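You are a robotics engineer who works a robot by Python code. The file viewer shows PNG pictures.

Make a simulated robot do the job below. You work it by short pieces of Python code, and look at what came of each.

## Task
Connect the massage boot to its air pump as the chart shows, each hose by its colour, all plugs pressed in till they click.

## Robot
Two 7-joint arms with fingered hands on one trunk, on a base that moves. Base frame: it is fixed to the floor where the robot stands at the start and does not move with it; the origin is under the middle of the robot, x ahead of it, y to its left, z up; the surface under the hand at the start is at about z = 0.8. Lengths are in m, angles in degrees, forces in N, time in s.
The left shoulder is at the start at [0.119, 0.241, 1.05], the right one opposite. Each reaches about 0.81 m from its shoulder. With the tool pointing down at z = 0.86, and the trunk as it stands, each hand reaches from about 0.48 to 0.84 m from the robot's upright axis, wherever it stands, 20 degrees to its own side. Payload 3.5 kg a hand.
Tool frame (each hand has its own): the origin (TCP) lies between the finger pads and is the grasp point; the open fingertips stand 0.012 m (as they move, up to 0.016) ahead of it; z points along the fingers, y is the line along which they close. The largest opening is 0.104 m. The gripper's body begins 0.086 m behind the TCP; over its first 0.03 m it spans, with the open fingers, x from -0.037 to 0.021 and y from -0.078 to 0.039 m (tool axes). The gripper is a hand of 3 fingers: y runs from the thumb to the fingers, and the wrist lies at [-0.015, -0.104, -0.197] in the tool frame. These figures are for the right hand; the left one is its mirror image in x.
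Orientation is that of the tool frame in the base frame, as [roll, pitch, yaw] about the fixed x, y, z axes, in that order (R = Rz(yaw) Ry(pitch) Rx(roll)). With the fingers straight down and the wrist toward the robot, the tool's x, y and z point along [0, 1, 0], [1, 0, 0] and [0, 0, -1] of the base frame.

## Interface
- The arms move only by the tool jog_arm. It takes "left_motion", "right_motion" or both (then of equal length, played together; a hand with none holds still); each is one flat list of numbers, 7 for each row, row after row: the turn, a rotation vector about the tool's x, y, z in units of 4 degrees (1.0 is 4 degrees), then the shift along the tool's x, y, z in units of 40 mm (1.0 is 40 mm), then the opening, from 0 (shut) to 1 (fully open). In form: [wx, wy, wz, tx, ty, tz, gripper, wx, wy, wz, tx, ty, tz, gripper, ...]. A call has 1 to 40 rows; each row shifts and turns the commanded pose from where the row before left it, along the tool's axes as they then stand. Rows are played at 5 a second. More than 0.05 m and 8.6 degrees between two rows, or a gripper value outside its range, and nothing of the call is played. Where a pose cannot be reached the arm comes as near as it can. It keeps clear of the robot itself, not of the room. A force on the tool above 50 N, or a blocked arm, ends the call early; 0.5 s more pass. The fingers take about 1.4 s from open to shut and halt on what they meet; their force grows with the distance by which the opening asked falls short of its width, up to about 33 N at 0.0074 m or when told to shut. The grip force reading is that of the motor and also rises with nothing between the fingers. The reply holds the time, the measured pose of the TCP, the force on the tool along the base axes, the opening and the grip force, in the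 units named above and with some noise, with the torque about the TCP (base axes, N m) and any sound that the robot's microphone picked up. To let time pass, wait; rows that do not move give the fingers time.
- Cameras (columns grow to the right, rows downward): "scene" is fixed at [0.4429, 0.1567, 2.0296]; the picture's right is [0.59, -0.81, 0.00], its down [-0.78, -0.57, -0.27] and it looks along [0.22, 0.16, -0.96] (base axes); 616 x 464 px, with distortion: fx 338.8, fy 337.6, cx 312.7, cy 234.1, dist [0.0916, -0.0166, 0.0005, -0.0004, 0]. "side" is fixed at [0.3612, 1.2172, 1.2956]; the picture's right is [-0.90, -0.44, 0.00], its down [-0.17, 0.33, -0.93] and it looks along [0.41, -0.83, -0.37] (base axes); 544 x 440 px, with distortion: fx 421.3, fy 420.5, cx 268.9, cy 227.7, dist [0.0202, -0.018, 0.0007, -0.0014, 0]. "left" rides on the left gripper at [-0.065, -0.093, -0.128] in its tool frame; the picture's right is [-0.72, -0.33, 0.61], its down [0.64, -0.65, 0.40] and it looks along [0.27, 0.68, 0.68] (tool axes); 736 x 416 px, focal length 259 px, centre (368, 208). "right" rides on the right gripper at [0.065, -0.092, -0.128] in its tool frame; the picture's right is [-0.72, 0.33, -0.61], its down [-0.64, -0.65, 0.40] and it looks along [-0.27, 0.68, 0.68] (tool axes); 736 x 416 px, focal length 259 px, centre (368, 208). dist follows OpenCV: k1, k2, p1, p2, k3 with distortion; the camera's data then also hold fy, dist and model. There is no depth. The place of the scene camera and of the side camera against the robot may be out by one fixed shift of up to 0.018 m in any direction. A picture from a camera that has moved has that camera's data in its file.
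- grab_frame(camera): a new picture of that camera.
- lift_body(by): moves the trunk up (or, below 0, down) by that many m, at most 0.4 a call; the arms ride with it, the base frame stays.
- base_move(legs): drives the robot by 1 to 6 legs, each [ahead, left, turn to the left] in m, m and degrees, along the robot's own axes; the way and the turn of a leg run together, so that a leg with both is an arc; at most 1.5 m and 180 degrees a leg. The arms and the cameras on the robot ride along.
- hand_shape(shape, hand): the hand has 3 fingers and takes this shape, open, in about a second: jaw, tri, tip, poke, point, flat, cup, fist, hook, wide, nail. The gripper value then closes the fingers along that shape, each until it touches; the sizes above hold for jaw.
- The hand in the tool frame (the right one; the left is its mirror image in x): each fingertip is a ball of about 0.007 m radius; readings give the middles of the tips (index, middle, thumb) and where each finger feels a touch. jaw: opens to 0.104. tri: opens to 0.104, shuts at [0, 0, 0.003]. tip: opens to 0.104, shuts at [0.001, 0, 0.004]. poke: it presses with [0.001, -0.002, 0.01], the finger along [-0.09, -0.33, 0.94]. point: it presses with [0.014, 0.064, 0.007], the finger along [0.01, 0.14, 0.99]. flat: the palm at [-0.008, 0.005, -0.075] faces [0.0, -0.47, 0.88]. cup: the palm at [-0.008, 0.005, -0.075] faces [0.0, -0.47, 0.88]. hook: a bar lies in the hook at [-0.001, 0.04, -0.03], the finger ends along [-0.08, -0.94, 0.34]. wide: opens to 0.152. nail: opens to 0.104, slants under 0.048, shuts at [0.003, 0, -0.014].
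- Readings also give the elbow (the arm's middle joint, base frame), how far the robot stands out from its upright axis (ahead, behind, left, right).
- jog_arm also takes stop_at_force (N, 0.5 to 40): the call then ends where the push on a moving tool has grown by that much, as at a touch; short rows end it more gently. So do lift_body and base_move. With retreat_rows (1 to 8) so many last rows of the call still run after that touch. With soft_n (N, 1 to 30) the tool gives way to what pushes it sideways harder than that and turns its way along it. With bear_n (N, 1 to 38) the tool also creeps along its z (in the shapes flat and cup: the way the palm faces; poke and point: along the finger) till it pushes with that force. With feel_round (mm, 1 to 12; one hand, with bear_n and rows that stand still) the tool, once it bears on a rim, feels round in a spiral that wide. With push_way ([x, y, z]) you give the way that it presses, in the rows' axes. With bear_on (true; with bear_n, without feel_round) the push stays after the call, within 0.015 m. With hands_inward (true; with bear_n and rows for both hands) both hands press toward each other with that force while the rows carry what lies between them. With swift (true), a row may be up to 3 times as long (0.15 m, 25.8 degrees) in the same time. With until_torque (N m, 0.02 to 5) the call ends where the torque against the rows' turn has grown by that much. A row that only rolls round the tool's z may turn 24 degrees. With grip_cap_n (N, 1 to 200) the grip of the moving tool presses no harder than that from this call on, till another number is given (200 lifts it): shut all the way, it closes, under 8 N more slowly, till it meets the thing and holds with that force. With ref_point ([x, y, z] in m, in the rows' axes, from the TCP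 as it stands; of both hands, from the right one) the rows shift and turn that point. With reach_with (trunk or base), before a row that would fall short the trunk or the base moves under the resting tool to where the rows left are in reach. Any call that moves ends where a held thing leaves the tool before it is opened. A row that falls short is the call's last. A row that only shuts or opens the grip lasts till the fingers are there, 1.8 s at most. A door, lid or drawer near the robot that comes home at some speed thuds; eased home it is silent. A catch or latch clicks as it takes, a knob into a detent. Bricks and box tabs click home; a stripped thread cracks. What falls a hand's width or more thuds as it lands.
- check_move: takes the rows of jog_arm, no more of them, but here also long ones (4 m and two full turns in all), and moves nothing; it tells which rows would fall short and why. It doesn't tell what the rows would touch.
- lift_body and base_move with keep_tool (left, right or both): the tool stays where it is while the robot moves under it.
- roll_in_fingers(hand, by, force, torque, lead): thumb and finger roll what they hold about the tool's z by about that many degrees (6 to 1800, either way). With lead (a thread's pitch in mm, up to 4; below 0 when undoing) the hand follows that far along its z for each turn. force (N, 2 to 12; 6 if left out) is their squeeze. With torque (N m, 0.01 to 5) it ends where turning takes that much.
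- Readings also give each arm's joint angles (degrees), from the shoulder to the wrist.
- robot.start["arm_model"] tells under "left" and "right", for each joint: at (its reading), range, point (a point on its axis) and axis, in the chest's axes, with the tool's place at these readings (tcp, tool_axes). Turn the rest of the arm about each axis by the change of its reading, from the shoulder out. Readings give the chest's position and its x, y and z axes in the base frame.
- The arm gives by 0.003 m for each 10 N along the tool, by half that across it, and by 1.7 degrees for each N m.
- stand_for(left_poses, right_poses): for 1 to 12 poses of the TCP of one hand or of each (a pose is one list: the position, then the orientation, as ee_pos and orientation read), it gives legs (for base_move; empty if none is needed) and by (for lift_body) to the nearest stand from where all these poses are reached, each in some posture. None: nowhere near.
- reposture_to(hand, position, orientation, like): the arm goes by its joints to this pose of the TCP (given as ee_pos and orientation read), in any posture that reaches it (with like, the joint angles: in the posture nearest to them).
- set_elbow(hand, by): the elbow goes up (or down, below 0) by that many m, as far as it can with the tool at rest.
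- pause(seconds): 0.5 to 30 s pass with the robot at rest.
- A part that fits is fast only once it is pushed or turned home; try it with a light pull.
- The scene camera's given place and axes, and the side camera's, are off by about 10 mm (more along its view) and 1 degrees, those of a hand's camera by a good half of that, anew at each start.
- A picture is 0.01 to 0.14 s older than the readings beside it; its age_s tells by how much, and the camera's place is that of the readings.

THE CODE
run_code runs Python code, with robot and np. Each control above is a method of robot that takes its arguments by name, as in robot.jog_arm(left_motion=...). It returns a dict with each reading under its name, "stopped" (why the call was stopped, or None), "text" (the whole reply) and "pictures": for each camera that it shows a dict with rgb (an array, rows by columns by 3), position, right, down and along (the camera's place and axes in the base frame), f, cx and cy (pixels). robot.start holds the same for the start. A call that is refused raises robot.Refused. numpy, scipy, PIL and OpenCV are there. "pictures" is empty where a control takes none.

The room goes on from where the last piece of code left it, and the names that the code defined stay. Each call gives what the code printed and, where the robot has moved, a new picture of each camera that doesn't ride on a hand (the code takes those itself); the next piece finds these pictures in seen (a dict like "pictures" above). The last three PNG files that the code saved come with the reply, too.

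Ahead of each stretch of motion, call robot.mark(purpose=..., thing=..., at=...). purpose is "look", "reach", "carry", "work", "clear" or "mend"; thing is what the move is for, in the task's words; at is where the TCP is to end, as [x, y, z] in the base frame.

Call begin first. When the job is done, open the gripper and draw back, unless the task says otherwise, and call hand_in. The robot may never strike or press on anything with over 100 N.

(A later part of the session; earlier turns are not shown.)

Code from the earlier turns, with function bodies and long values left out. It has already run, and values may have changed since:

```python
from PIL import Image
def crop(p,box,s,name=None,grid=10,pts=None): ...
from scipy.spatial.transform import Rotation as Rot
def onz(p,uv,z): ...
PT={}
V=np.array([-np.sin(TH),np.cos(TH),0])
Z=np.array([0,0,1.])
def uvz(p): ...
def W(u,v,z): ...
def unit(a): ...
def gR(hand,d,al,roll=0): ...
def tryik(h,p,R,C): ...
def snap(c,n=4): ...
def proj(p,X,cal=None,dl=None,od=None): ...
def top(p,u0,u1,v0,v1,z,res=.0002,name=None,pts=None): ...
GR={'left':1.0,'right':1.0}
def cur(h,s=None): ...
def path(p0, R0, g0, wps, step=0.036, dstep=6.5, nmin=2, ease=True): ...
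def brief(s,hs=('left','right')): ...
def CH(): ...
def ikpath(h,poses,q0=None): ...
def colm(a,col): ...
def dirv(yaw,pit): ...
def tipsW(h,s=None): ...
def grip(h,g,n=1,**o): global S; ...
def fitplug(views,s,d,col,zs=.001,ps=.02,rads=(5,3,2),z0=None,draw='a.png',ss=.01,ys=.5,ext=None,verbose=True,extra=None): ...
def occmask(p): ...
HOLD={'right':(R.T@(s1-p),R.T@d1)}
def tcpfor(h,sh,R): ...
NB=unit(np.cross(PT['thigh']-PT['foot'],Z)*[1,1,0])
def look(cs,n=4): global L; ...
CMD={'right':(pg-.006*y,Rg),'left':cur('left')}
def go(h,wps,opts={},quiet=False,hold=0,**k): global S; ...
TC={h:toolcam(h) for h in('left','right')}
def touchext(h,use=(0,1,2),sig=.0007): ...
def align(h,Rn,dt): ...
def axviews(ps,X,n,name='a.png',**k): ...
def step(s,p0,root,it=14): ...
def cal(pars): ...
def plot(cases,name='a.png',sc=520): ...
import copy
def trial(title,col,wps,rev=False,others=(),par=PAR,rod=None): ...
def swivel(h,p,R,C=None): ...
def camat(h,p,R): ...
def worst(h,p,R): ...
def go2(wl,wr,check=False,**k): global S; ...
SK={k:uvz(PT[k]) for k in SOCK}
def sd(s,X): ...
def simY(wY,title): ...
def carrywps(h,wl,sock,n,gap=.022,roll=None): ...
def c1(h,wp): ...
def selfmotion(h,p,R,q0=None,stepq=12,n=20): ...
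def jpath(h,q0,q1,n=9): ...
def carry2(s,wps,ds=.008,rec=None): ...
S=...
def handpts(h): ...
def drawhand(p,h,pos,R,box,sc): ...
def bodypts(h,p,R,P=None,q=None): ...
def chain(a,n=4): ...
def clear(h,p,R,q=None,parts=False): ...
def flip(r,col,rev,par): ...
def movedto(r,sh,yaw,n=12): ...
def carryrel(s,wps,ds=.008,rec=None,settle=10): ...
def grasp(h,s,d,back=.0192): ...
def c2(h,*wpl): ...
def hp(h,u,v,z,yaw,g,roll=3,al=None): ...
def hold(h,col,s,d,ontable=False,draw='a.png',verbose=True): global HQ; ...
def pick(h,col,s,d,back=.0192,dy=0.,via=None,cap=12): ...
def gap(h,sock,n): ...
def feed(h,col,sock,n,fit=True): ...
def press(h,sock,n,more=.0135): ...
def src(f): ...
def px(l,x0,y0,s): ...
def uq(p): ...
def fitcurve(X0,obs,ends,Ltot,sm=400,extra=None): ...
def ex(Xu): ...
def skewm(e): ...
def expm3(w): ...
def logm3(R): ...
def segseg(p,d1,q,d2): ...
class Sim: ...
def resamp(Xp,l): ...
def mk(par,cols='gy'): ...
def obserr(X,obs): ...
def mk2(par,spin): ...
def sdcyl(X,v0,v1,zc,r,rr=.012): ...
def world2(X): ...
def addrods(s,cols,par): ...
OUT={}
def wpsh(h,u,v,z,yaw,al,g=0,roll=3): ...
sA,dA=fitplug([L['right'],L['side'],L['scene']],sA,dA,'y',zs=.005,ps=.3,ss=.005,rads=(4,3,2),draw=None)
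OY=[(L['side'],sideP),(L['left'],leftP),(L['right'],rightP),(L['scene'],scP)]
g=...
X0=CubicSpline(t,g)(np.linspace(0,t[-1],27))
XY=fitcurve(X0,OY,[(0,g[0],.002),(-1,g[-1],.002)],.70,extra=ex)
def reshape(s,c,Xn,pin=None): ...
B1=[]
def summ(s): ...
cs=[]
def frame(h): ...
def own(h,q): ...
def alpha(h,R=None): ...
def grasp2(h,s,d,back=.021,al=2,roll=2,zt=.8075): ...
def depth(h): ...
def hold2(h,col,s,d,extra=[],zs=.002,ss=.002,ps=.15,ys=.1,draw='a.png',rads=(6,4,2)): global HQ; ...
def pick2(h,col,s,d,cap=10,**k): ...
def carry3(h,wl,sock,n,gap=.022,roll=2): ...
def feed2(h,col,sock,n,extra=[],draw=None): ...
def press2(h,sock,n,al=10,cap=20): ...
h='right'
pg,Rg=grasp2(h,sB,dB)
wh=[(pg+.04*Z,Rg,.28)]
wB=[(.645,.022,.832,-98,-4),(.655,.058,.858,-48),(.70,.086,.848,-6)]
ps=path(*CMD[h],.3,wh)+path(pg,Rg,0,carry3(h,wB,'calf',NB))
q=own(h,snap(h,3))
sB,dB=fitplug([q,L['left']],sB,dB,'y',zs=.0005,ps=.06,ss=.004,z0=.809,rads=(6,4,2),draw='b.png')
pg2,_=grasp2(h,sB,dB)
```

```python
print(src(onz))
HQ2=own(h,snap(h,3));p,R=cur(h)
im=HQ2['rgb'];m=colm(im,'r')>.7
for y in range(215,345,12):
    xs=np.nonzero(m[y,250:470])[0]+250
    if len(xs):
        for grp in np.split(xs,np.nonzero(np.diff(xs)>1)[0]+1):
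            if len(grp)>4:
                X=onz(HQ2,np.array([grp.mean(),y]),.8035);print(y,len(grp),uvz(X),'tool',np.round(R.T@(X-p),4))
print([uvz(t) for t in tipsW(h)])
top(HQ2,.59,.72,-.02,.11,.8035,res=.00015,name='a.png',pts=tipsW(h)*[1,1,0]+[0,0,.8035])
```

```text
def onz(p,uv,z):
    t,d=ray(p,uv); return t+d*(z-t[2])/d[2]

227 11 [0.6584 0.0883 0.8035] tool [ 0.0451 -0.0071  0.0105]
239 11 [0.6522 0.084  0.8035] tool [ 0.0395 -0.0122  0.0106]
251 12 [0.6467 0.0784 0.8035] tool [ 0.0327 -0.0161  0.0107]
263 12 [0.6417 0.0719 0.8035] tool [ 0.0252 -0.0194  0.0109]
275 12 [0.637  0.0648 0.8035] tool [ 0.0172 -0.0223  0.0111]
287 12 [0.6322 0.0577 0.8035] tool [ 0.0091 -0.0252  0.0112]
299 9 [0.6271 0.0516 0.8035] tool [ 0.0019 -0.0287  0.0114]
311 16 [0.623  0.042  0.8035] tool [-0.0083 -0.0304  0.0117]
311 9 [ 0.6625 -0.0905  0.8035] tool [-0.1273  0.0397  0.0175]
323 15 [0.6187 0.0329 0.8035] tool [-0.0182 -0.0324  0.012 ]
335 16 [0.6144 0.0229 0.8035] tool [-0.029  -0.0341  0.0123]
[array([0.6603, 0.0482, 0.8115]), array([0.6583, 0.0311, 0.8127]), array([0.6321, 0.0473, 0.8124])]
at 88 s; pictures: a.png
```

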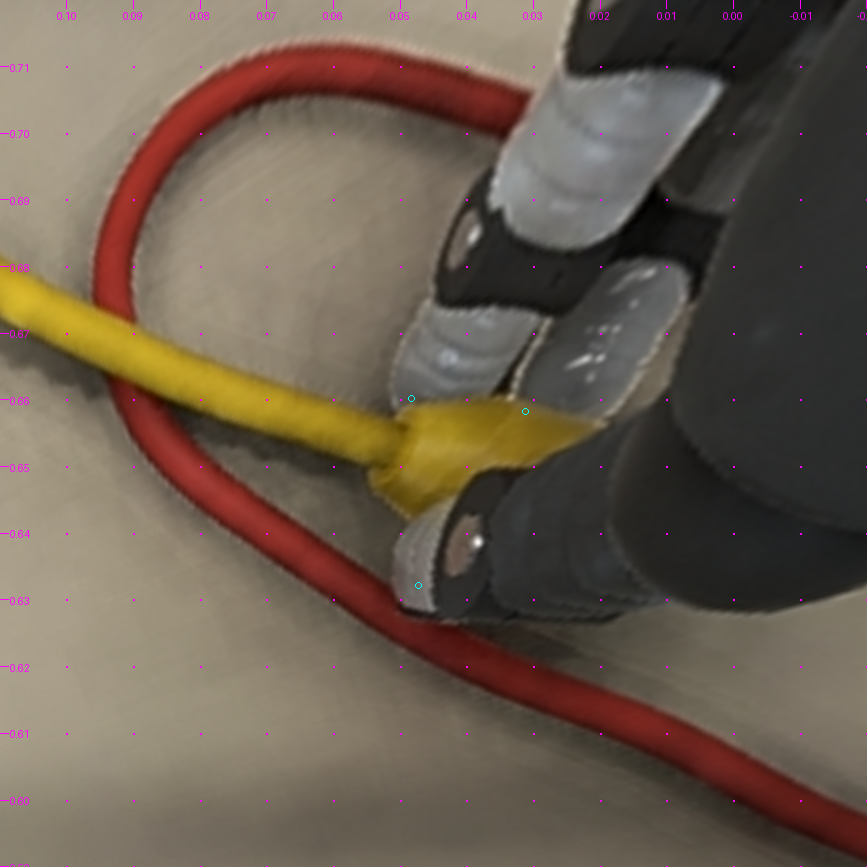

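```python
p,R=cur(h);yv=unit(R[:,1]*[1,1,0]);dv=unit(-R[:,0]*[1,1,0])
pa=p+.007*yv+.001*Z;pb=pa+.0012*dv;pb[2]=pg2[2]
robot.mark(purpose='mend',thing='yellow hose plug',at=[float(x) for x in pb])
Rg=CMD[h][1]
go(h,[(p+.002*yv+.001*Z,Rg,0),(pa,Rg,0)],step=.004,ease=False)
grip(h,.24)
go(h,[(pb,Rg,.24)],step=.004,ease=False)
grip(h,0.,grip_cap_n=10);print('tips z',[round(float(t[2]),4) for t in tipsW(h)])
p,R=cur(h);s0=p+.021*dv;s0[2]=.809
sg,dg=hold2(h,'y',s0,unit(dv-.1*Z),zs=.001,ps=.08)
crop(HQ,(300,200,460,340),6,'c.png',grid=0)
```

```text
t 89.3 stopped None
right uvz [0.6598 0.0422 0.8174] rpy [178.1, 2.0, 84.3] F(uvz) [ 0.4 -0.4  1. ] w 0.0048 gf 9.5 
   tips [[0.0065, 0.004, 0.0044], [-0.0095, 0.0055, 0.0047], [-0.0011, -0.0207, 0.0024]] q [35.5, 22.5, -83.9, 116.9, -6.6, -98.9, 87.2] elbow [ 0.4848 -0.2106  1.0002]
  > right_touch: [[0.0052, 0.0004, 0.005], [-0.0095, 0.0013, 0.0057], [-0.001, -0.0155, 0.0041]]
  > right joints allow a turn about the tool's z of: [40.0, -100.0]
   err [-0.0013  0.0007  0.0007] [ 0.01  0.1  -0.13]
t 90.8 stopped None
right uvz [0.6598 0.0421 0.8174] rpy [178.0, 2.0, 84.4] F(uvz) [0. 0. 0.] w 0.0266 gf 0.1 
   tips [[0.0061, 0.0197, 0.004], [-0.0105, 0.0197, 0.0036], [0.0002, -0.0225, 0.0031]] q [35.5, 22.5, -84.0, 117.0, -6.7, -98.9, 87.2] elbow [ 0.4839 -0.2103  1.0014]
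  > left_mean force: [-0.14, -0.01, -0.13]
  > right_mean force: [0.08, -0.06, 0.04]
  > right joints allow a turn about the tool's z of: [40.0, -100.0]
t 91.8 stopped None
right uvz [0.6597 0.0401 0.8121] rpy [177.9, 1.9, 84.4] F(uvz) [0.4 0.5 2.4] w 0.0264 gf 0.0 
   tips [[0.0057, 0.019, 0.0039], [-0.0105, 0.0197, 0.0036], [-0.0004, -0.0215, 0.0032]] q [35.2, 22.7, -84.0, 116.3, -7.0, -97.9, 87.4] elbow [ 0.4826 -0.2128  1.001 ]
  > right_touch: [-, -, [0.0038, -0.0241, 0.0122]]
  > right joints allow a turn about the tool's z of: [40.0, -100.0]
   err [-0.0011 -0.0003  0.0011] [ 0.09 -0.11 -0.02]
t 92.9 stopped None
right uvz [0.6605 0.0409 0.8129] rpy [178.0, 1.8, 84.4] F(uvz) [-1.2  2.   5.2] w 0.0078 gf 9.5 
   tips [[0.0053, 0.0079, 0.0053], [-0.0108, 0.0116, 0.0037], [0.0005, -0.0186, 0.0037]] q [35.2, 22.7, -83.9, 116.4, -6.8, -98.0, 87.3] elbow [ 0.4826 -0.2128  1.001 ]
  > left_mean force: [-0.26, 0.1, 0.09]
  > right_mean force: [-1.02, 0.35, 4.61]
  > right_touch: [[0.0048, 0.0024, 0.0038], [-0.0113, 0.0046, 0.0037], [0.0013, -0.0195, 0.0094]]
  > right joints allow a turn about the tool's z of: [40.0, -100.0]
tips z [0.8077, 0.8099, 0.8085]
shoulder [0.6543 0.0234 0.8086] yaw -87.4 pitch 4.5 sd [0.0008 0.002  0.0009] [2.5 4.4] n [2] rms 2.58
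hold (array([-0.0184, -0.002 ,  0.0048]), array([-0.9575,  0.2858, -0.0385])) rel alpha -2.2 (behind shoulder, depth, touch depth) mm [(20, -0.3, np.float64(1.5)), (3, -1.2, np.float64(0.0)), (23, -2.0, np.float64(-5.7))] w 0.0078
at 93 s; pictures: scene, side, a.png, c.png
```

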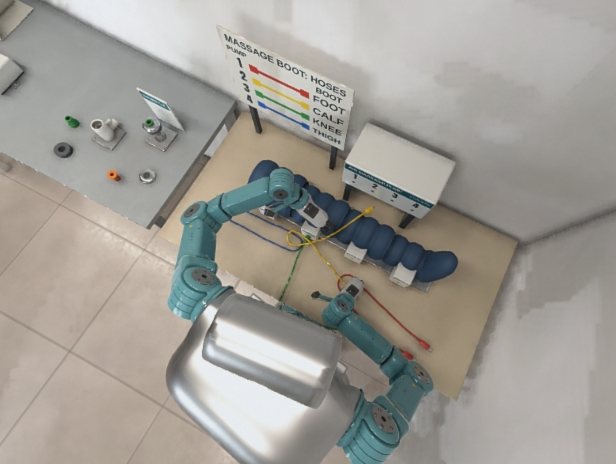

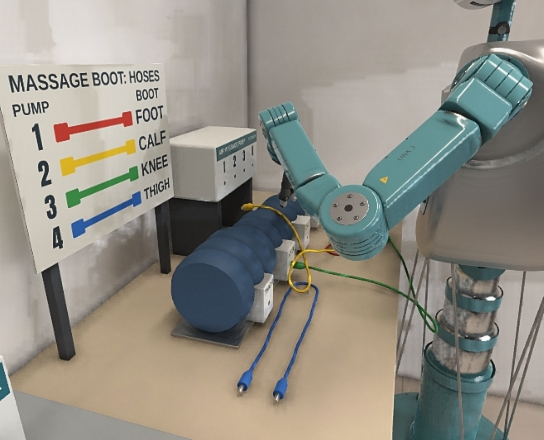

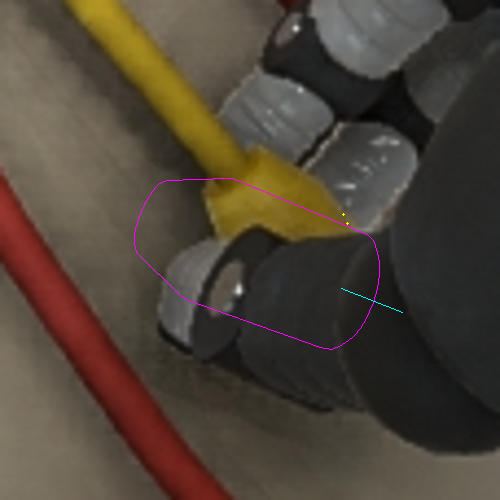

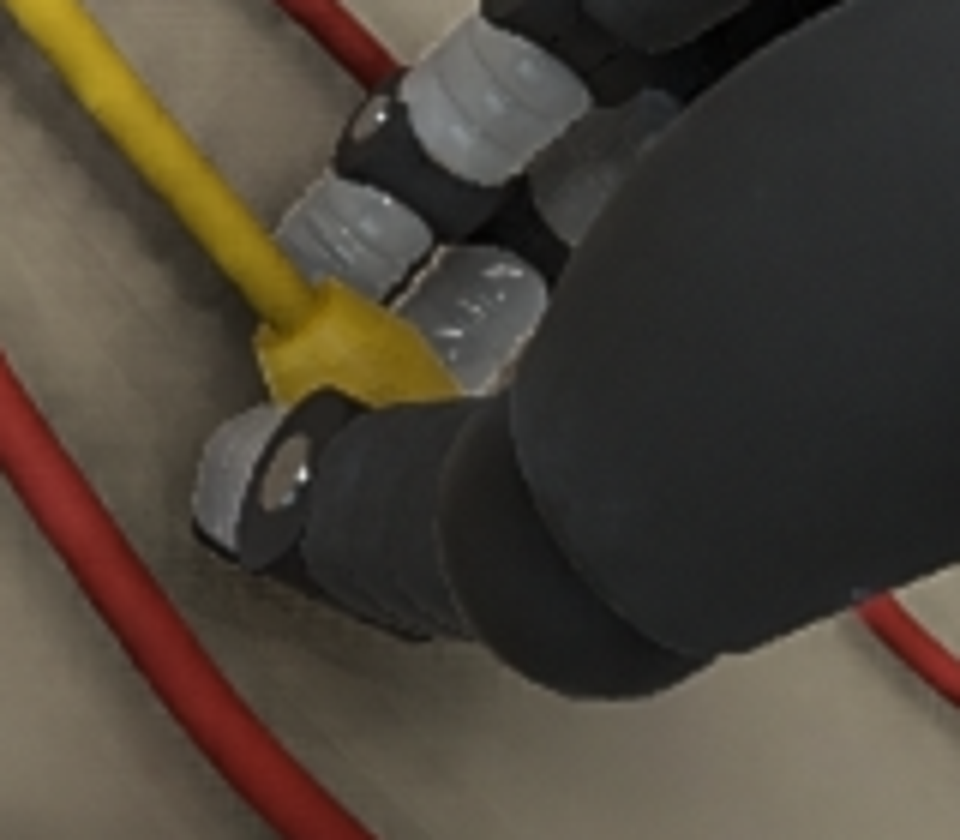

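```python
HQ=own(h,snap(h,3));p,R=cur(h);LL=snap('left',3)
for b in(.023,.027):
    s0=p+b*dv-.005*yv;s0[2]=.809
    sg,dg=fitplug([HQ,LL],s0,unit(dv-.12*Z),'y',zs=.0006,ss=.004,ps=.1,ys=.15,rads=(8,6,4,2),ext=touchext(h,(0,1)),draw='a.png')
    HOLD[h]=(R.T@(sg-p),R.T@dg);print(HOLD[h],depth(h))
```

```text
shoulder [0.6482 0.0188 0.8089] yaw -112.0 pitch -7.5 sd [0.0005 0.0003 0.0004] [1.5 1.4] n [26, 36] rms 0.49
(array([-0.0243, -0.0068,  0.0045]), array([-0.9771, -0.1449,  0.156 ])) [(31, 5.6, np.float64(1.5)), (16, 1.7, np.float64(0.0)), (23, 2.7, np.float64(-5.7))]
shoulder [0.6482 0.0188 0.8089] yaw -112.0 pitch -7.5 sd [0.0005 0.0003 0.0005] [1.5 1.4] n [25, 36] rms 0.50
(array([-0.0243, -0.0068,  0.0045]), array([-0.9771, -0.145 ,  0.1558])) [(31, 5.6, np.float64(1.5)), (16, 1.7, np.float64(0.0)), (23, 2.7, np.float64(-5.7))]
at 93 s; pictures: a.png
```

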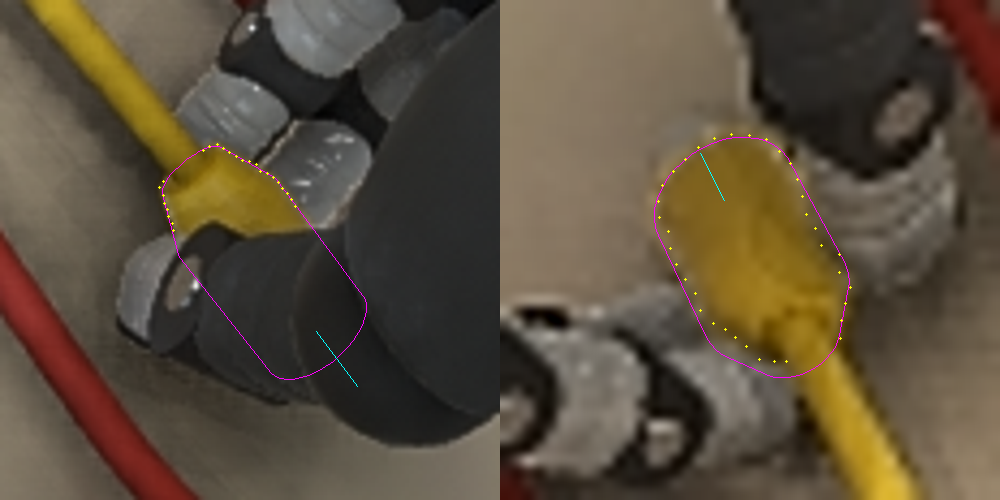

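```python
def feed2(h,col,sock,n,extra=[],draw=None,wmin=.006):
    p,R=cur(h);s0,d0=p+R@HOLD[h][0],R@HOLD[h][1];sg,dg=hold2(h,col,s0,d0,extra,draw=draw,rads=(7,4,2))
    ang=np.degrees(np.arccos(min(1,dg@d0)));tip=sg+.015*dg;e=PT[sock]-tip;ga=(PT[sock]-sg)@n;e=e-n*(e@n);print('gap %.4f'%ga,'corr',uvz(e),'turned %.1f'%ang)
    tc=S.get(h+'_touch') or [None]*3
    if np.linalg.norm(e)>.009 or ang>14 or S[h+'_grip_width']<wmin or any(t is None for t in tc): print('NOT FED');return False
    c0,Rc=CMD[h];Rn=Rot.from_rotvec(.7*np.cross(dg,n)).as_matrix();c1_=tip+e+Rn@(c0-tip)
    go(h,[(c1_+max(0,ga-.017)*n,Rn@Rc,0),(c1_+(ga-.006)*n,Rn@Rc,0)],step=.004,opts=dict(stop_at_force=8),ease=False)
    print('gap now %.4f'%gap(h,sock,n));return gap(h,sock,n)<.0105
wB=[(.646,.02,.83,-99,-3),(.655,.058,.858,-44),(.70,.086,.848,2)]
wps=carry3(h,wB,'calf',NB);c1(h,wps)
robot.mark(purpose='carry',thing='yellow hose plug to CALF',at=[float(x) for x in wps[-1][0]])
go(h,wps,dstep=7.5)
robot.mark(purpose='work',thing='yellow hose plug into CALF',at=[float(x) for x in wps[-1][0]+.022*NB])
ok=feed2(h,'y','calf',NB,extra=['left'])
qa=[frame('right'),frame('left')]
axviews(qa,PT['calf'],NB,'b.png')
```

```text
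20 every row is in reach
t 97.4 stopped None
right uvz [0.7103 0.09   0.8447] rpy [178.1, 9.3, -163.5] F(uvz) [1.7 0.9 0.4] w 0.0089 gf 7.0 
   tips [[0.0063, 0.0089, 0.0036], [-0.0114, 0.0081, 0.0041], [0.0009, -0.0171, 0.0034]] q [88.7, 21.5, -123.8, 97.3, 105.1, -18.4, -51.5] elbow [ 0.6178 -0.2321  1.2043]
  > right_touch: [[0.0055, 0.004, 0.002], [-0.0111, 0.0046, 0.0033], [-0.0001, -0.0127, 0.0029]]
  > right joints allow a turn about the tool's z of: [0.0, -110.0]
   err [-0.001   0.0001  0.0008] [-0.11  0.01 -0.13]
shoulder [0.7357 0.0864 0.8427] yaw -3.1 pitch -3.0 sd [0.0003 0.0007 0.0008] [1.8 2. ] n [25, 21] rms 0.61
hold (array([-0.024 , -0.0074,  0.0057]), array([-0.9581, -0.2022,  0.2029])) rel alpha 11.7 (behind shoulder, depth, touch depth) mm [(33, 4.6, np.float64(1.6)), (16, 1.6, np.float64(0.8)), (22, 2.2, np.float64(0.5))] w 0.0089
gap 0.0230 corr [-0.      0.0014  0.0012] turned 4.4
t 99.2 stopped stopped in row 5 (right hand): the force on the tool changed by as much as was asked; the commanded pose now lies on the row's line, as far along as the tool got
right uvz [0.7197 0.0892 0.8435] rpy [178.1, 10.8, -160.6] F(uvz) [-1.8 -0.  -0.2] w 0.0074 gf 9.5 
   tips [[0.0063, 0.0089, 0.0036], [-0.0114, 0.0081, 0.0041], [0.0009, -0.0164, 0.0032]] q [85.6, 22.4, -119.4, 94.7, 107.1, -22.4, -59.4] elbow [ 0.613  -0.2327  1.192 ]
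  > right_touch: [[0.0048, 0.0048, 0.0036], [-0.0109, 0.0047, 0.0026], [-0.0002, -0.0098, 0.0028]]
  > right joints allow a turn about the tool's z of: [0.0, -110.0]
  > stopped in row 5 (right hand): the force on the tool changed by as much as was asked; the commanded pose now lies on the row's line, as far along as the tool got
   err [-0.0085 -0.0005 -0.0002] [0.03 0.64 0.41]
gap now 0.0135
at 99 s; pictures: scene, side, b.png
```

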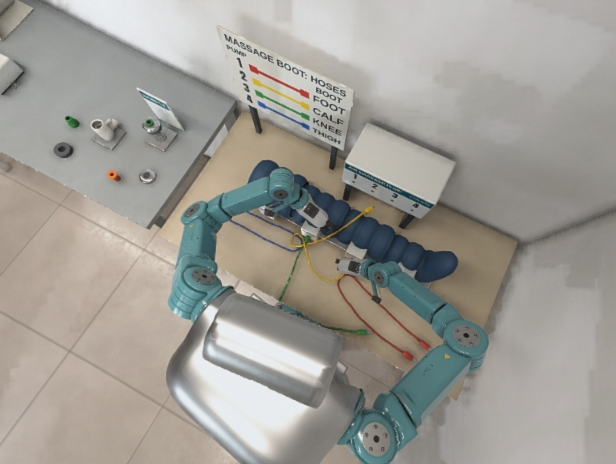

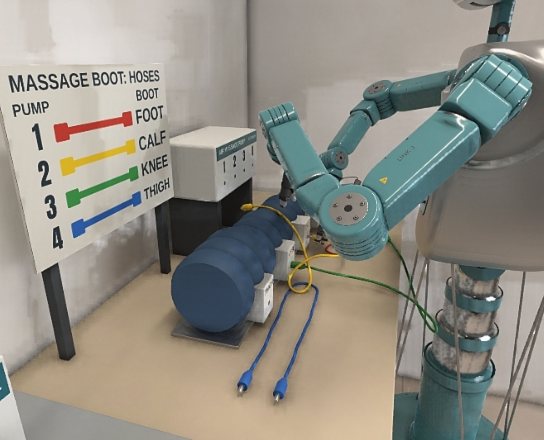

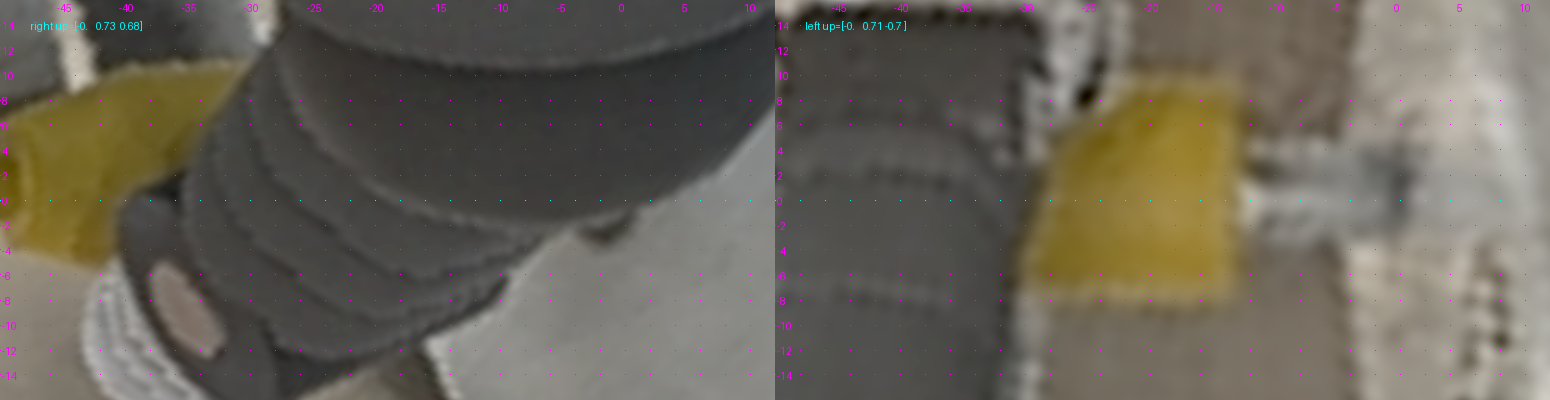

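```python
qa=[snap('right',2),snap('left',2)]
axviews(qa,PT['calf'],NB,'b.png',a0=-.055,a1=.015)
p,R=cur(h);q=own(h,qa[0]);sg,dg=fitplug([q,qa[1]],p+R@HOLD[h][0],R@HOLD[h][1],'y',zs=.003,ss=.003,ps=.15,ys=.15,rads=(5,3,2),ext=touchext(h),draw='a.png')
print('tip-socket',uvz(sg+.015*dg-PT['calf']),uvz(PT['calf']))
for x in qa: print(proj(x,PT['calf']))
c=proj(qa[0],PT['calf'])[0].astype(int);crop(qa[0],(c[0]-30,c[1]-30,c[0]+50,c[1]+50),11,'c.png',grid=0,pts=proj(qa[0],np.array([PT['calf']+.0048*(np.cos(t)*V+np.sin(t)*Z) for t in np.arange(0,6.28,.52)])))
```

```text
shoulder [0.7449 0.0873 0.8424] yaw -1.5 pitch 1.5 sd [0.0002 0.0006 0.0007] [1.7 1.9] n [25, 22] rms 0.35
tip-socket [ 0.0011 -0.0001 -0.0004] [0.7587 0.087  0.8432]
[[385.9619 308.5433]]
[[425.3335 197.0415]]
at 99 s; pictures: b.png, a.png, c.png
```

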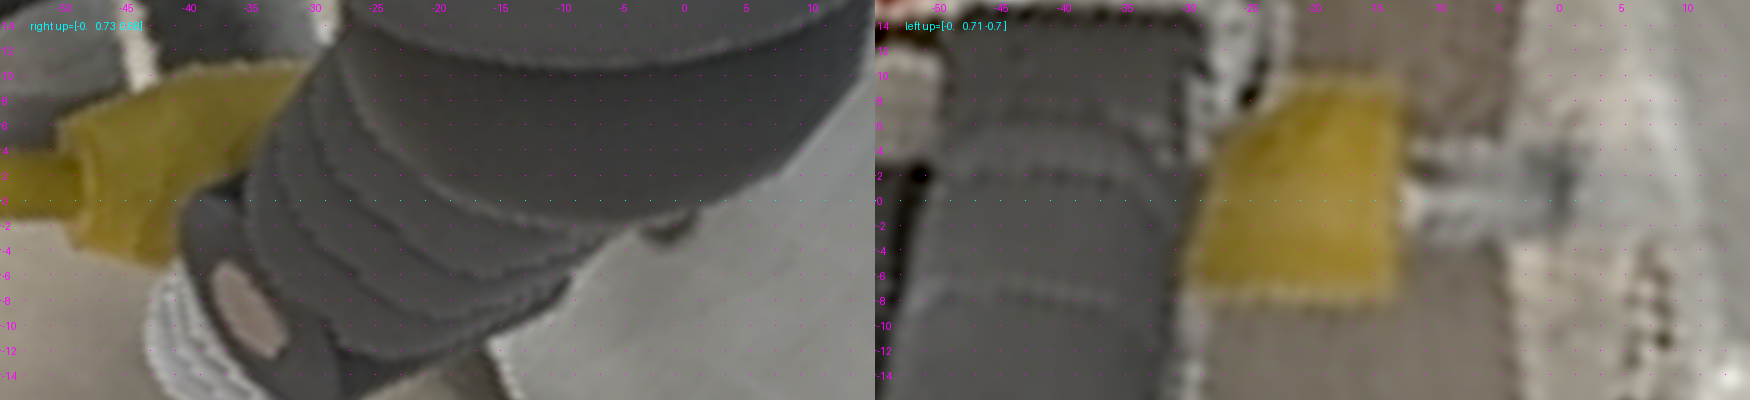

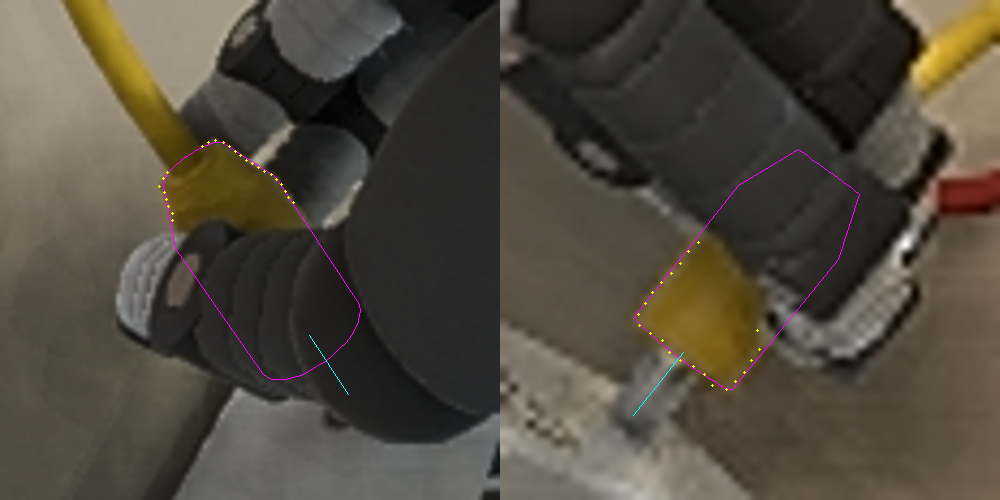

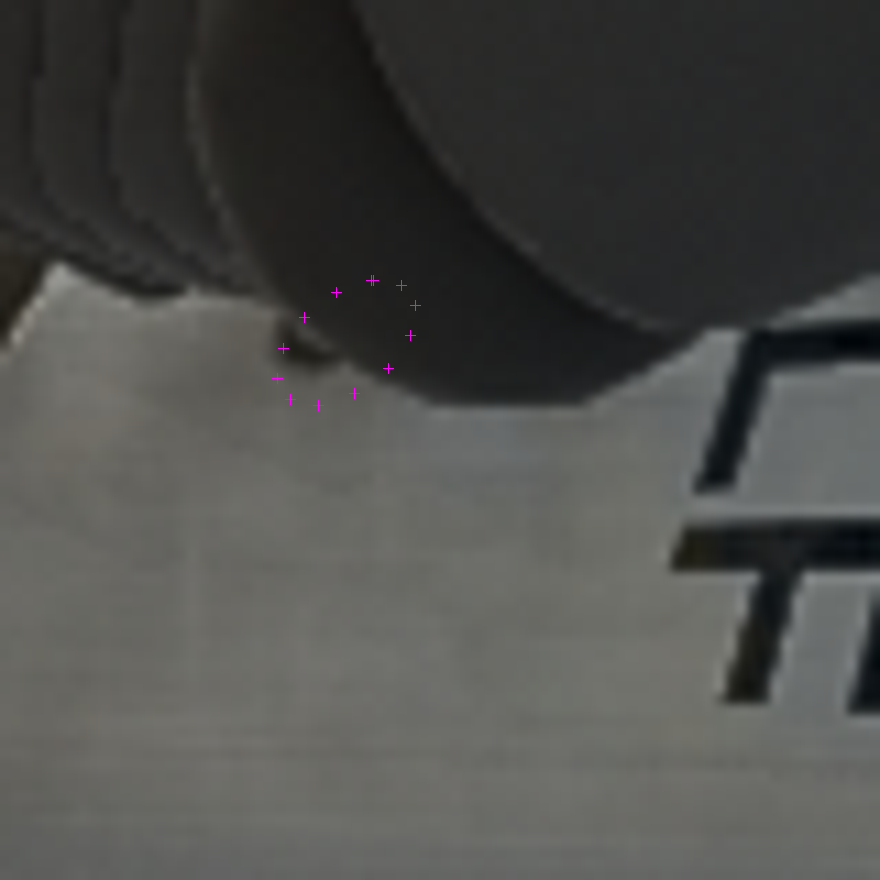

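```python
HOLD[h]=(R.T@(sg-p),R.T@dg)
def feel(h,sock,n,r=3,f=18,cap=20,nrows=10):
    global S
    p,R=cur(h);S=robot.jog_arm(**{h+'_motion':[0,0,0,0,0,0,0]*nrows},bear_n=f,feel_round=r,push_way=[float(x) for x in R.T@n],grip_cap_n=cap);CMD[h]=cur(h);brief(S,[h]);print('gap now %.4f'%gap(h,sock,n))
    return 'heard' in S['text']
c0,Rc=CMD[h];print(uvz(c0-p))
go(h,[(c0+.0012*V+.0003*Z-.0005*NB,Rc,0)],step=.004,ease=False,nmin=1)
ok=feel(h,'calf',NB,nrows=3)
qa=[frame('right'),frame('left')]
axviews(qa,PT['calf'],NB,'b.png')
```

```text
[0. 0. 0.]
t 99.6 stopped None
right uvz [0.7197 0.0896 0.8447] rpy [178.4, 11.4, -160.9] F(uvz) [-3.8 -0.4  0. ] w 0.0074 gf 9.9 
   tips [[0.0063, 0.0089, 0.0036], [-0.0114, 0.0081, 0.0041], [0.0009, -0.0164, 0.0032]] q [86.8, 22.0, -120.9, 95.6, 105.3, -20.7, -56.7] elbow [ 0.6197 -0.2306  1.1952]
  > right_touch: [[0.0046, 0.0051, 0.0018], [-0.0101, 0.0049, 0.0025], [-0.0008, -0.011, 0.0033]]
  > right joints allow a turn about the tool's z of: [0.0, -110.0]
   err [ 0.0006 -0.0008  0.0009] [-0.08 -0.66 -0.36]
t 115.9 stopped stopped in row 3 (right hand): it sank and bears again, or is held from two sides; the commanded pose is now the measured one
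right uvz [0.7353 0.0901 0.8394] rpy [178.7, 10.9, -160.3] F(uvz) [-4.7 -1.6  0.4] w 0.0073 gf 20.0 
   tips [[0.0074, 0.0082, 0.0036], [-0.0092, 0.0097, 0.0028], [0.0022, -0.0146, 0.0022]] q [82.0, 22.2, -114.3, 90.3, 106.8, -27.2, -62.4] elbow [ 0.6149 -0.2314  1.1736]
  > left_mean force: [-0.04, -0.05, 0.01]
  > right_mean force: [-5.61, -0.89, -0.15]
  > right_touch: [[0.0063, 0.0048, -0.0001], [-0.0082, 0.0042, 0.0013], [0.0011, -0.0097, 0.0015]]
  > right joints allow a turn about the tool's z of: [10.0, -110.0]
  > the right tool went since the first touch: [0.0148, 0.0015, -0.0042]
  > heard: snap
  > stopped in row 3 (right hand): it sank and bears again, or is held from two sides; the commanded pose is now the measured one
gap now -0.0017
at 116 s; pictures: scene, side, b.png
```

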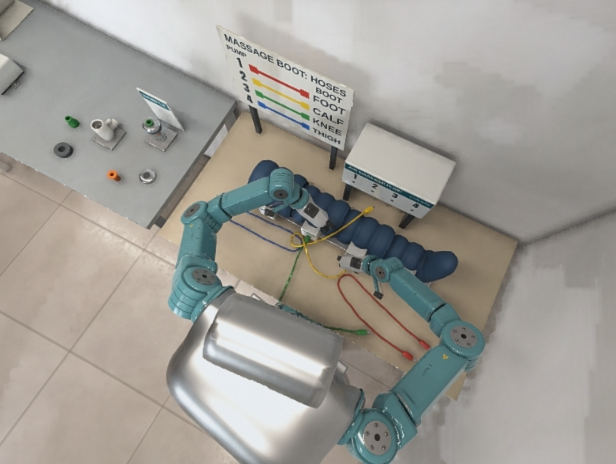

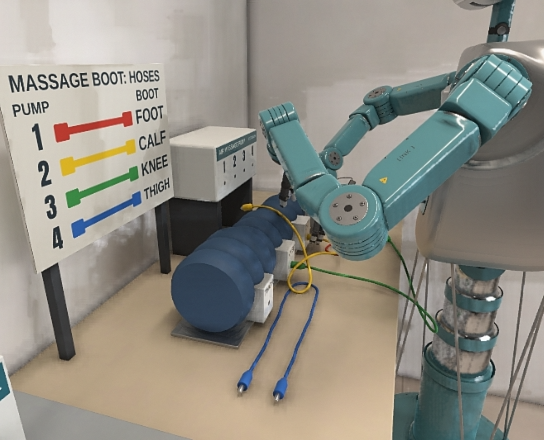

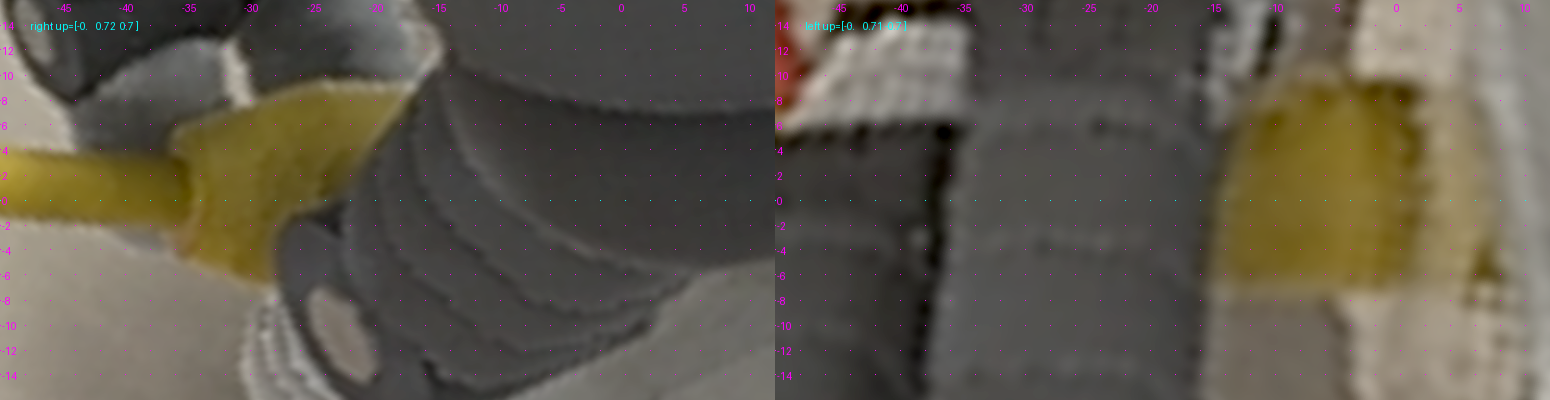

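```python
look(['scene','side','left','right'])
top(L['scene'],.42,1.02,-.35,.72,.85,res=.001,name='a.png')
crop(L['side'],(220,170,440,340),5,'b.png',grid=20)
im=Image.new('RGB',(1104,1248));im.paste(Image.fromarray(L['left']['rgb']).resize((1104,624),Image.BICUBIC),(0,0));im.paste(Image.fromarray(L['right']['rgb']).resize((1104,624),Image.BICUBIC),(0,624));im.save('c.png')
p,R=cur(h);q=own(h,L['right']);sg,dg=fitplug([q,L['left']],PT['calf'],NB,'y',zs=.003,ss=.003,ps=.03,ys=.03,rads=(5,3,2),draw=None)
print(S['text'])
```

```text
shoulder [0.7587 0.0878 0.8417] yaw -1.0 pitch -0.1 sd [0.0003 0.0006 0.0006] [1.5 1.5] n [24, 18] rms 0.44
clock: 115.9
left_ee_pos: [0.7367, 0.3474, 0.9967]
left_orientation: [176.8, -12.1, 0.9]
left_contact_force: [0.5, -0.1, 0.1]
left_mean force: [-0.04, -0.05, 0.01]
left_ft_torque: [0.01, -0.01, -0.01]
left_grip_width: 0.032
left_grasp_force: 0.1
left_shape: jaw
left_fingertips: [[-0.0062, 0.0231, 0.0038], [0.011, 0.0233, 0.0037], [0.0001, -0.024, 0.0026]]
left_joint angles: [38.9, 41.5, -28.8, 115.8, 78.7, -81.3, -46.0]
left_elbow: [0.5064, 0.6205, 1.0704]
right_ee_pos: [0.7144, 0.1959, 0.8394]
right_orientation: [178.7, 10.9, -160.3]
right_contact_force: [-4.4, -2.3, 0.4]
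right_mean force: [-5.61, -0.89, -0.15]
right_ft_torque: [0.01, -0.02, -0.03]
right_grip_width: 0.0073
right_grasp_force: 20.0
right_shape: jaw
right_fingertips: [[0.0074, 0.0082, 0.0036], [-0.0092, 0.0097, 0.0028], [0.0022, -0.0146, 0.0022]]
right_touch: [[0.0063, 0.0048, -0.0001], [-0.0082, 0.0042, 0.0013], [0.0011, -0.0097, 0.0015]]
right_joint angles: [82.0, 22.2, -114.3, 90.3, 106.8, -27.2, -62.4]
right_elbow: [0.642, -0.1396, 1.1736]
right joints allow a turn about the tool's z of: [10.0, -110.0]
the right tool went since the first touch: [0.0148, 0.0015, -0.0042]
trunk travel left (down, up): [-0.347, 0.407]
robot x, y, heading: [0.3065, 0.192, 0.2]
stands out: [0.476, 0.24, 0.506, 0.403]
chest position: [0.3391, 0.1898, 1.2531]
chest axes: [[0.9957, 0.0032, -0.0924], [-0.0032, 1.0, 0.0002], [0.0924, 0.0001, 0.9957]]
heard: snap
stopped in row 3 (right hand): it sank and bears again, or is held from two sides; the commanded pose is now the measured one
at 116 s; pictures: a.png, b.png, c.png
```

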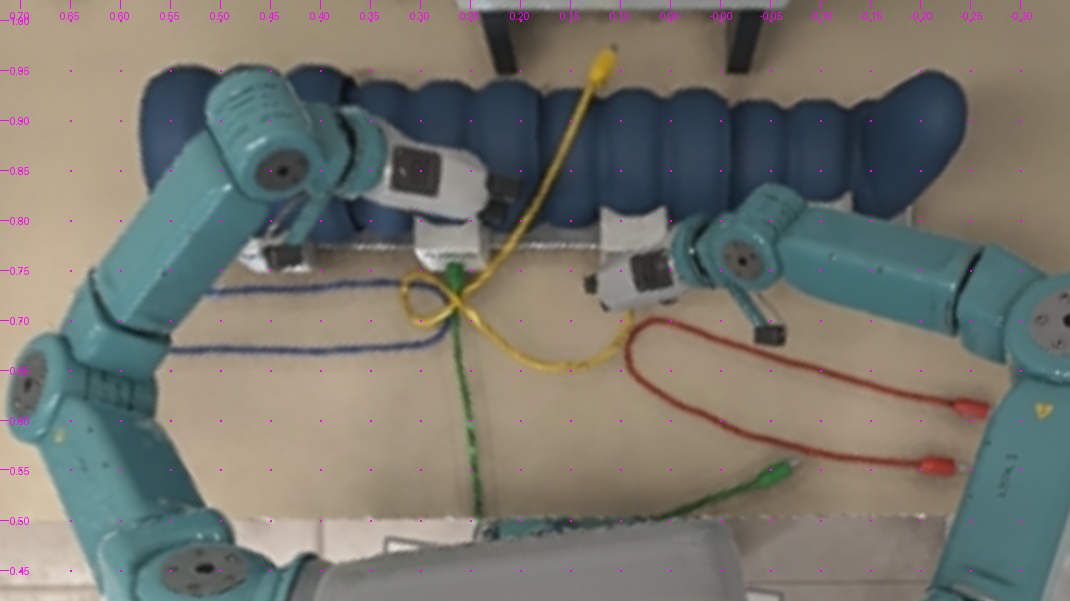

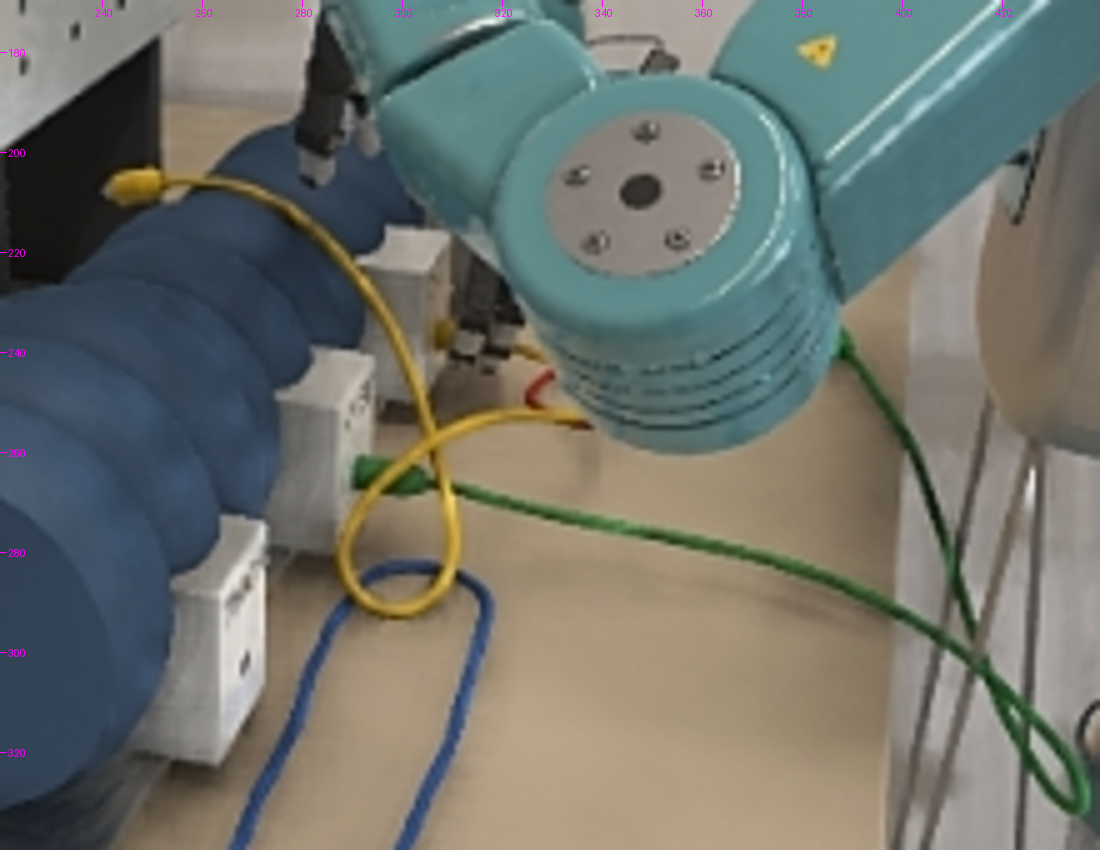

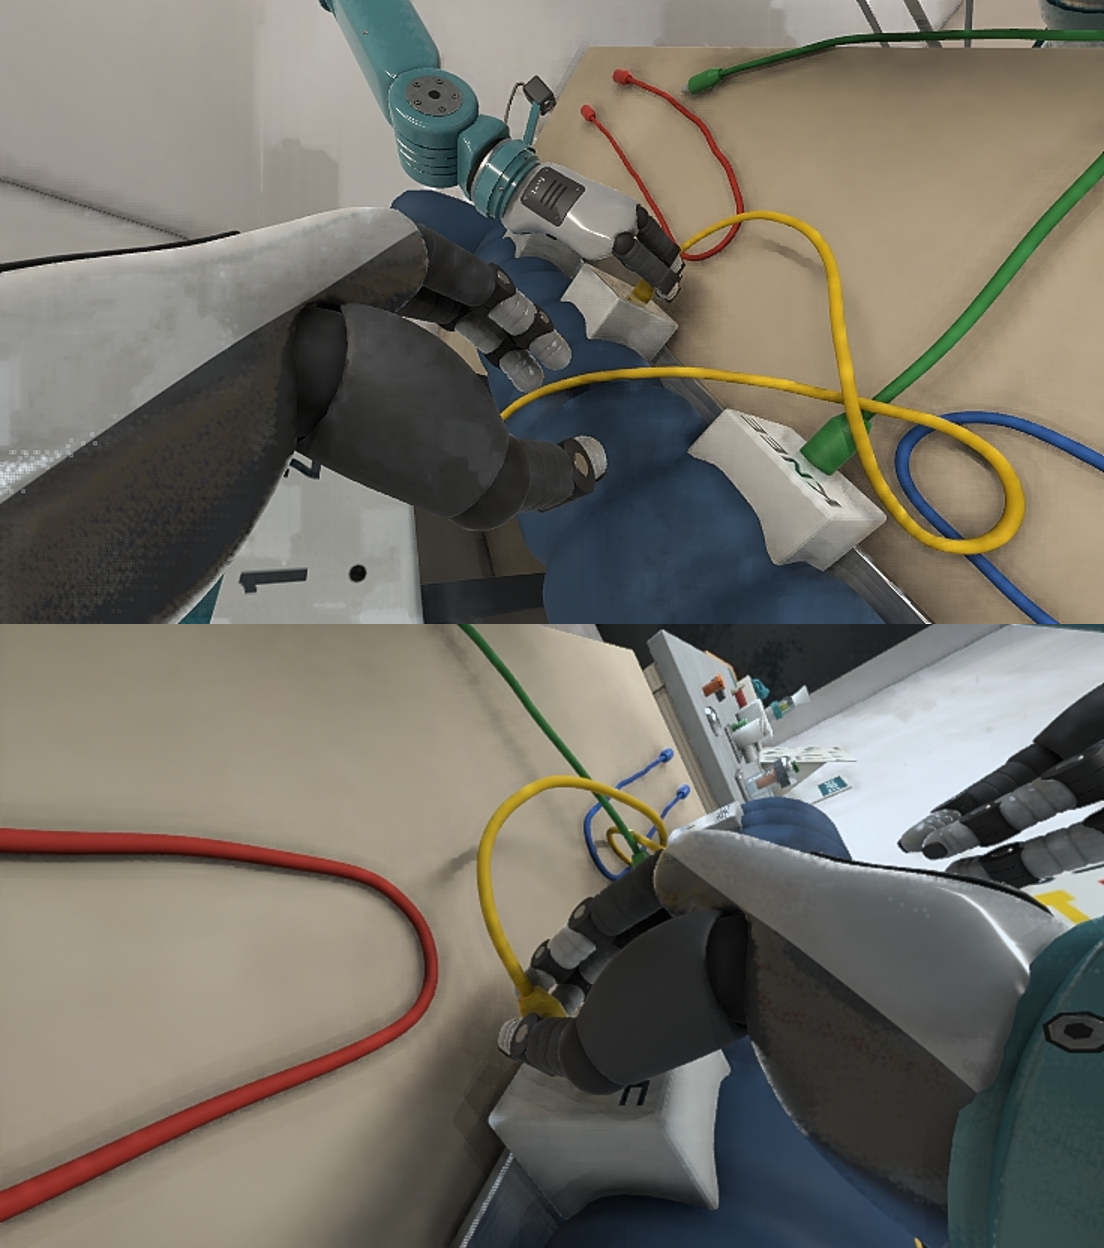

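```python
PT['calf']=W(.7587,.0878,.8418)
sA,dA=fitplug([L['side'],L['scene']],sA,dA,'y',zs=.003,ps=.1,ys=.1,ss=.003,rads=(4,3,2),draw=None)
sK,dK=fitplug([L['left']],PT['knee'],NB,'g',zs=.002,ss=.0015,ps=.01,ys=.01,rads=(5,3,2),draw=None);print(uvz(PT['knee']))
C=CH()
for hh in('left','right'):
  for nm,(u,v,z) in[('hose',(.892,.129,.933)),('hose2',(.885,.132,.935)),('plug-3',(.888,.132,.936)),('plug-4.5',(.873,.139,.94))]:
    for yaw,al,roll in[(-24,15,2),(-24,5,2),(-24,0,2),(-12,5,2),(-12,12,2),(-24,5,-10)]:
        p,R,_=hp(hh,u,v,z,yaw,0,roll,al);b=tryik(hh,p,R,C);c=clear(hh,p,R,b[1],True);print(hh,nm,yaw,al,roll,'margin %.0f'%b[0],'pump %.3f(%d) boot %.3f(%d)'%(c[0],c[2],c[1],c[3]))
```

```text
shoulder [0.936  0.1113 0.9166] yaw -25.2 pitch -22.0 sd [0.0012 0.0014 0.0012] [4.1 3.4] n [18, 16] rms 0.38
shoulder [0.7584 0.2666 0.8414] yaw 0.5 pitch -0.1 sd [0.0004 0.0004 0.0014] [0.5 0.6] n [66] rms 0.40
[0.758  0.2666 0.8432]
left hose -24 15 2 margin 42 pump 0.001(112) boot -0.005(23)
left hose -24 5 2 margin 36 pump -0.015(111) boot -0.005(23)
left hose -24 0 2 margin 31 pump -0.018(111) boot -0.005(23)
left hose -12 5 2 margin 40 pump -0.009(112) boot -0.003(23)
left hose -12 12 2 margin 43 pump 0.008(113) boot -0.003(23)
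left hose -24 5 -10 margin 36 pump -0.002(111) boot -0.009(23)
left hose2 -24 15 2 margin 43 pump 0.004(113) boot -0.006(23)
left hose2 -24 5 2 margin 37 pump -0.012(111) boot -0.006(23)
left hose2 -24 0 2 margin 33 pump -0.017(111) boot -0.006(23)
left hose2 -12 5 2 margin 42 pump -0.002(112) boot -0.006(35)
left hose2 -12 12 2 margin 44 pump 0.015(113) boot -0.005(35)
left hose2 -24 5 -10 margin 38 pump 0.001(111) boot -0.010(23)
left plug-3 -24 15 2 margin 43 pump 0.004(113) boot -0.004(23)
left plug-3 -24 5 2 margin 37 pump -0.013(111) boot -0.004(23)
left plug-3 -24 0 2 margin 33 pump -0.016(111) boot -0.004(23)
left plug-3 -12 5 2 margin 41 pump -0.005(112) boot -0.003(35)
left plug-3 -12 12 2 margin 44 pump 0.013(113) boot -0.003(35)
left plug-3 -24 5 -10 margin 37 pump 0.001(111) boot -0.008(23)
left plug-4.5 -24 15 2 margin 43 pump 0.016(113) boot -0.006(35)
left plug-4.5 -24 5 2 margin 38 pump -0.007(112) boot -0.007(35)
left plug-4.5 -24 0 2 margin 34 pump -0.013(111) boot -0.007(35)
left plug-4.5 -12 5 2 margin 42 pump 0.009(112) boot -0.009(35)
left plug-4.5 -12 12 2 margin 45 pump 0.029(113) boot -0.009(35)
left plug-4.5 -24 5 -10 margin 39 pump 0.012(111) boot -0.009(23)
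right hose -24 15 2 margin 32 pump 0.029(3) boot -0.004(35)
right hose -24 5 2 margin 30 pump 0.023(3) boot -0.004(35)
right hose -24 0 2 margin 27 pump 0.021(3) boot -0.004(35)
right hose -12 5 2 margin 26 pump 0.031(3) boot -0.005(23)
right hose -12 12 2 margin 30 pump 0.035(3) boot -0.005(23)
right hose -24 5 -10 margin 20 pump 0.023(2) boot -0.005(23)
right hose2 -24 15 2 margin 33 pump 0.035(3) boot -0.005(23)
right hose2 -24 5 2 margin 30 pump 0.030(3) boot -0.005(35)
right hose2 -24 0 2 margin 29 pump 0.028(3) boot -0.005(35)
right hose2 -12 5 2 margin 27 pump 0.038(3) boot -0.008(23)
right hose2 -12 12 2 margin 31 pump 0.042(3) boot -0.008(23)
right hose2 -24 5 -10 margin 22 pump 0.030(2) boot -0.008(23)
right plug-3 -24 15 2 margin 32 pump 0.032(3) boot -0.003(35)
right plug-3 -24 5 2 margin 30 pump 0.027(3) boot -0.003(35)
right plug-3 -24 0 2 margin 28 pump 0.024(3) boot -0.003(35)
right plug-3 -12 5 2 margin 27 pump 0.035(3) boot -0.005(23)
right plug-3 -12 12 2 margin 31 pump 0.039(3) boot -0.005(23)
right plug-3 -24 5 -10 margin 21 pump 0.027(2) boot -0.006(23)
right plug-4.5 -24 15 2 margin 33 pump 0.047(3) boot -0.009(23)
right plug-4.5 -24 5 2 margin 32 pump 0.042(3) boot -0.008(23)
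right plug-4.5 -24 0 2 margin 30 pump 0.039(3) boot -0.008(23)
right plug-4.5 -12 5 2 margin 29 pump 0.050(3) boot -0.010(23)
right plug-4.5 -12 12 2 margin 32 pump 0.054(3) boot -0.011(23)
right plug-4.5 -24 5 -10 margin 23 pump 0.040(3) boot -0.012(23)
at 116 s; pictures: none, as the robot has not moved
```

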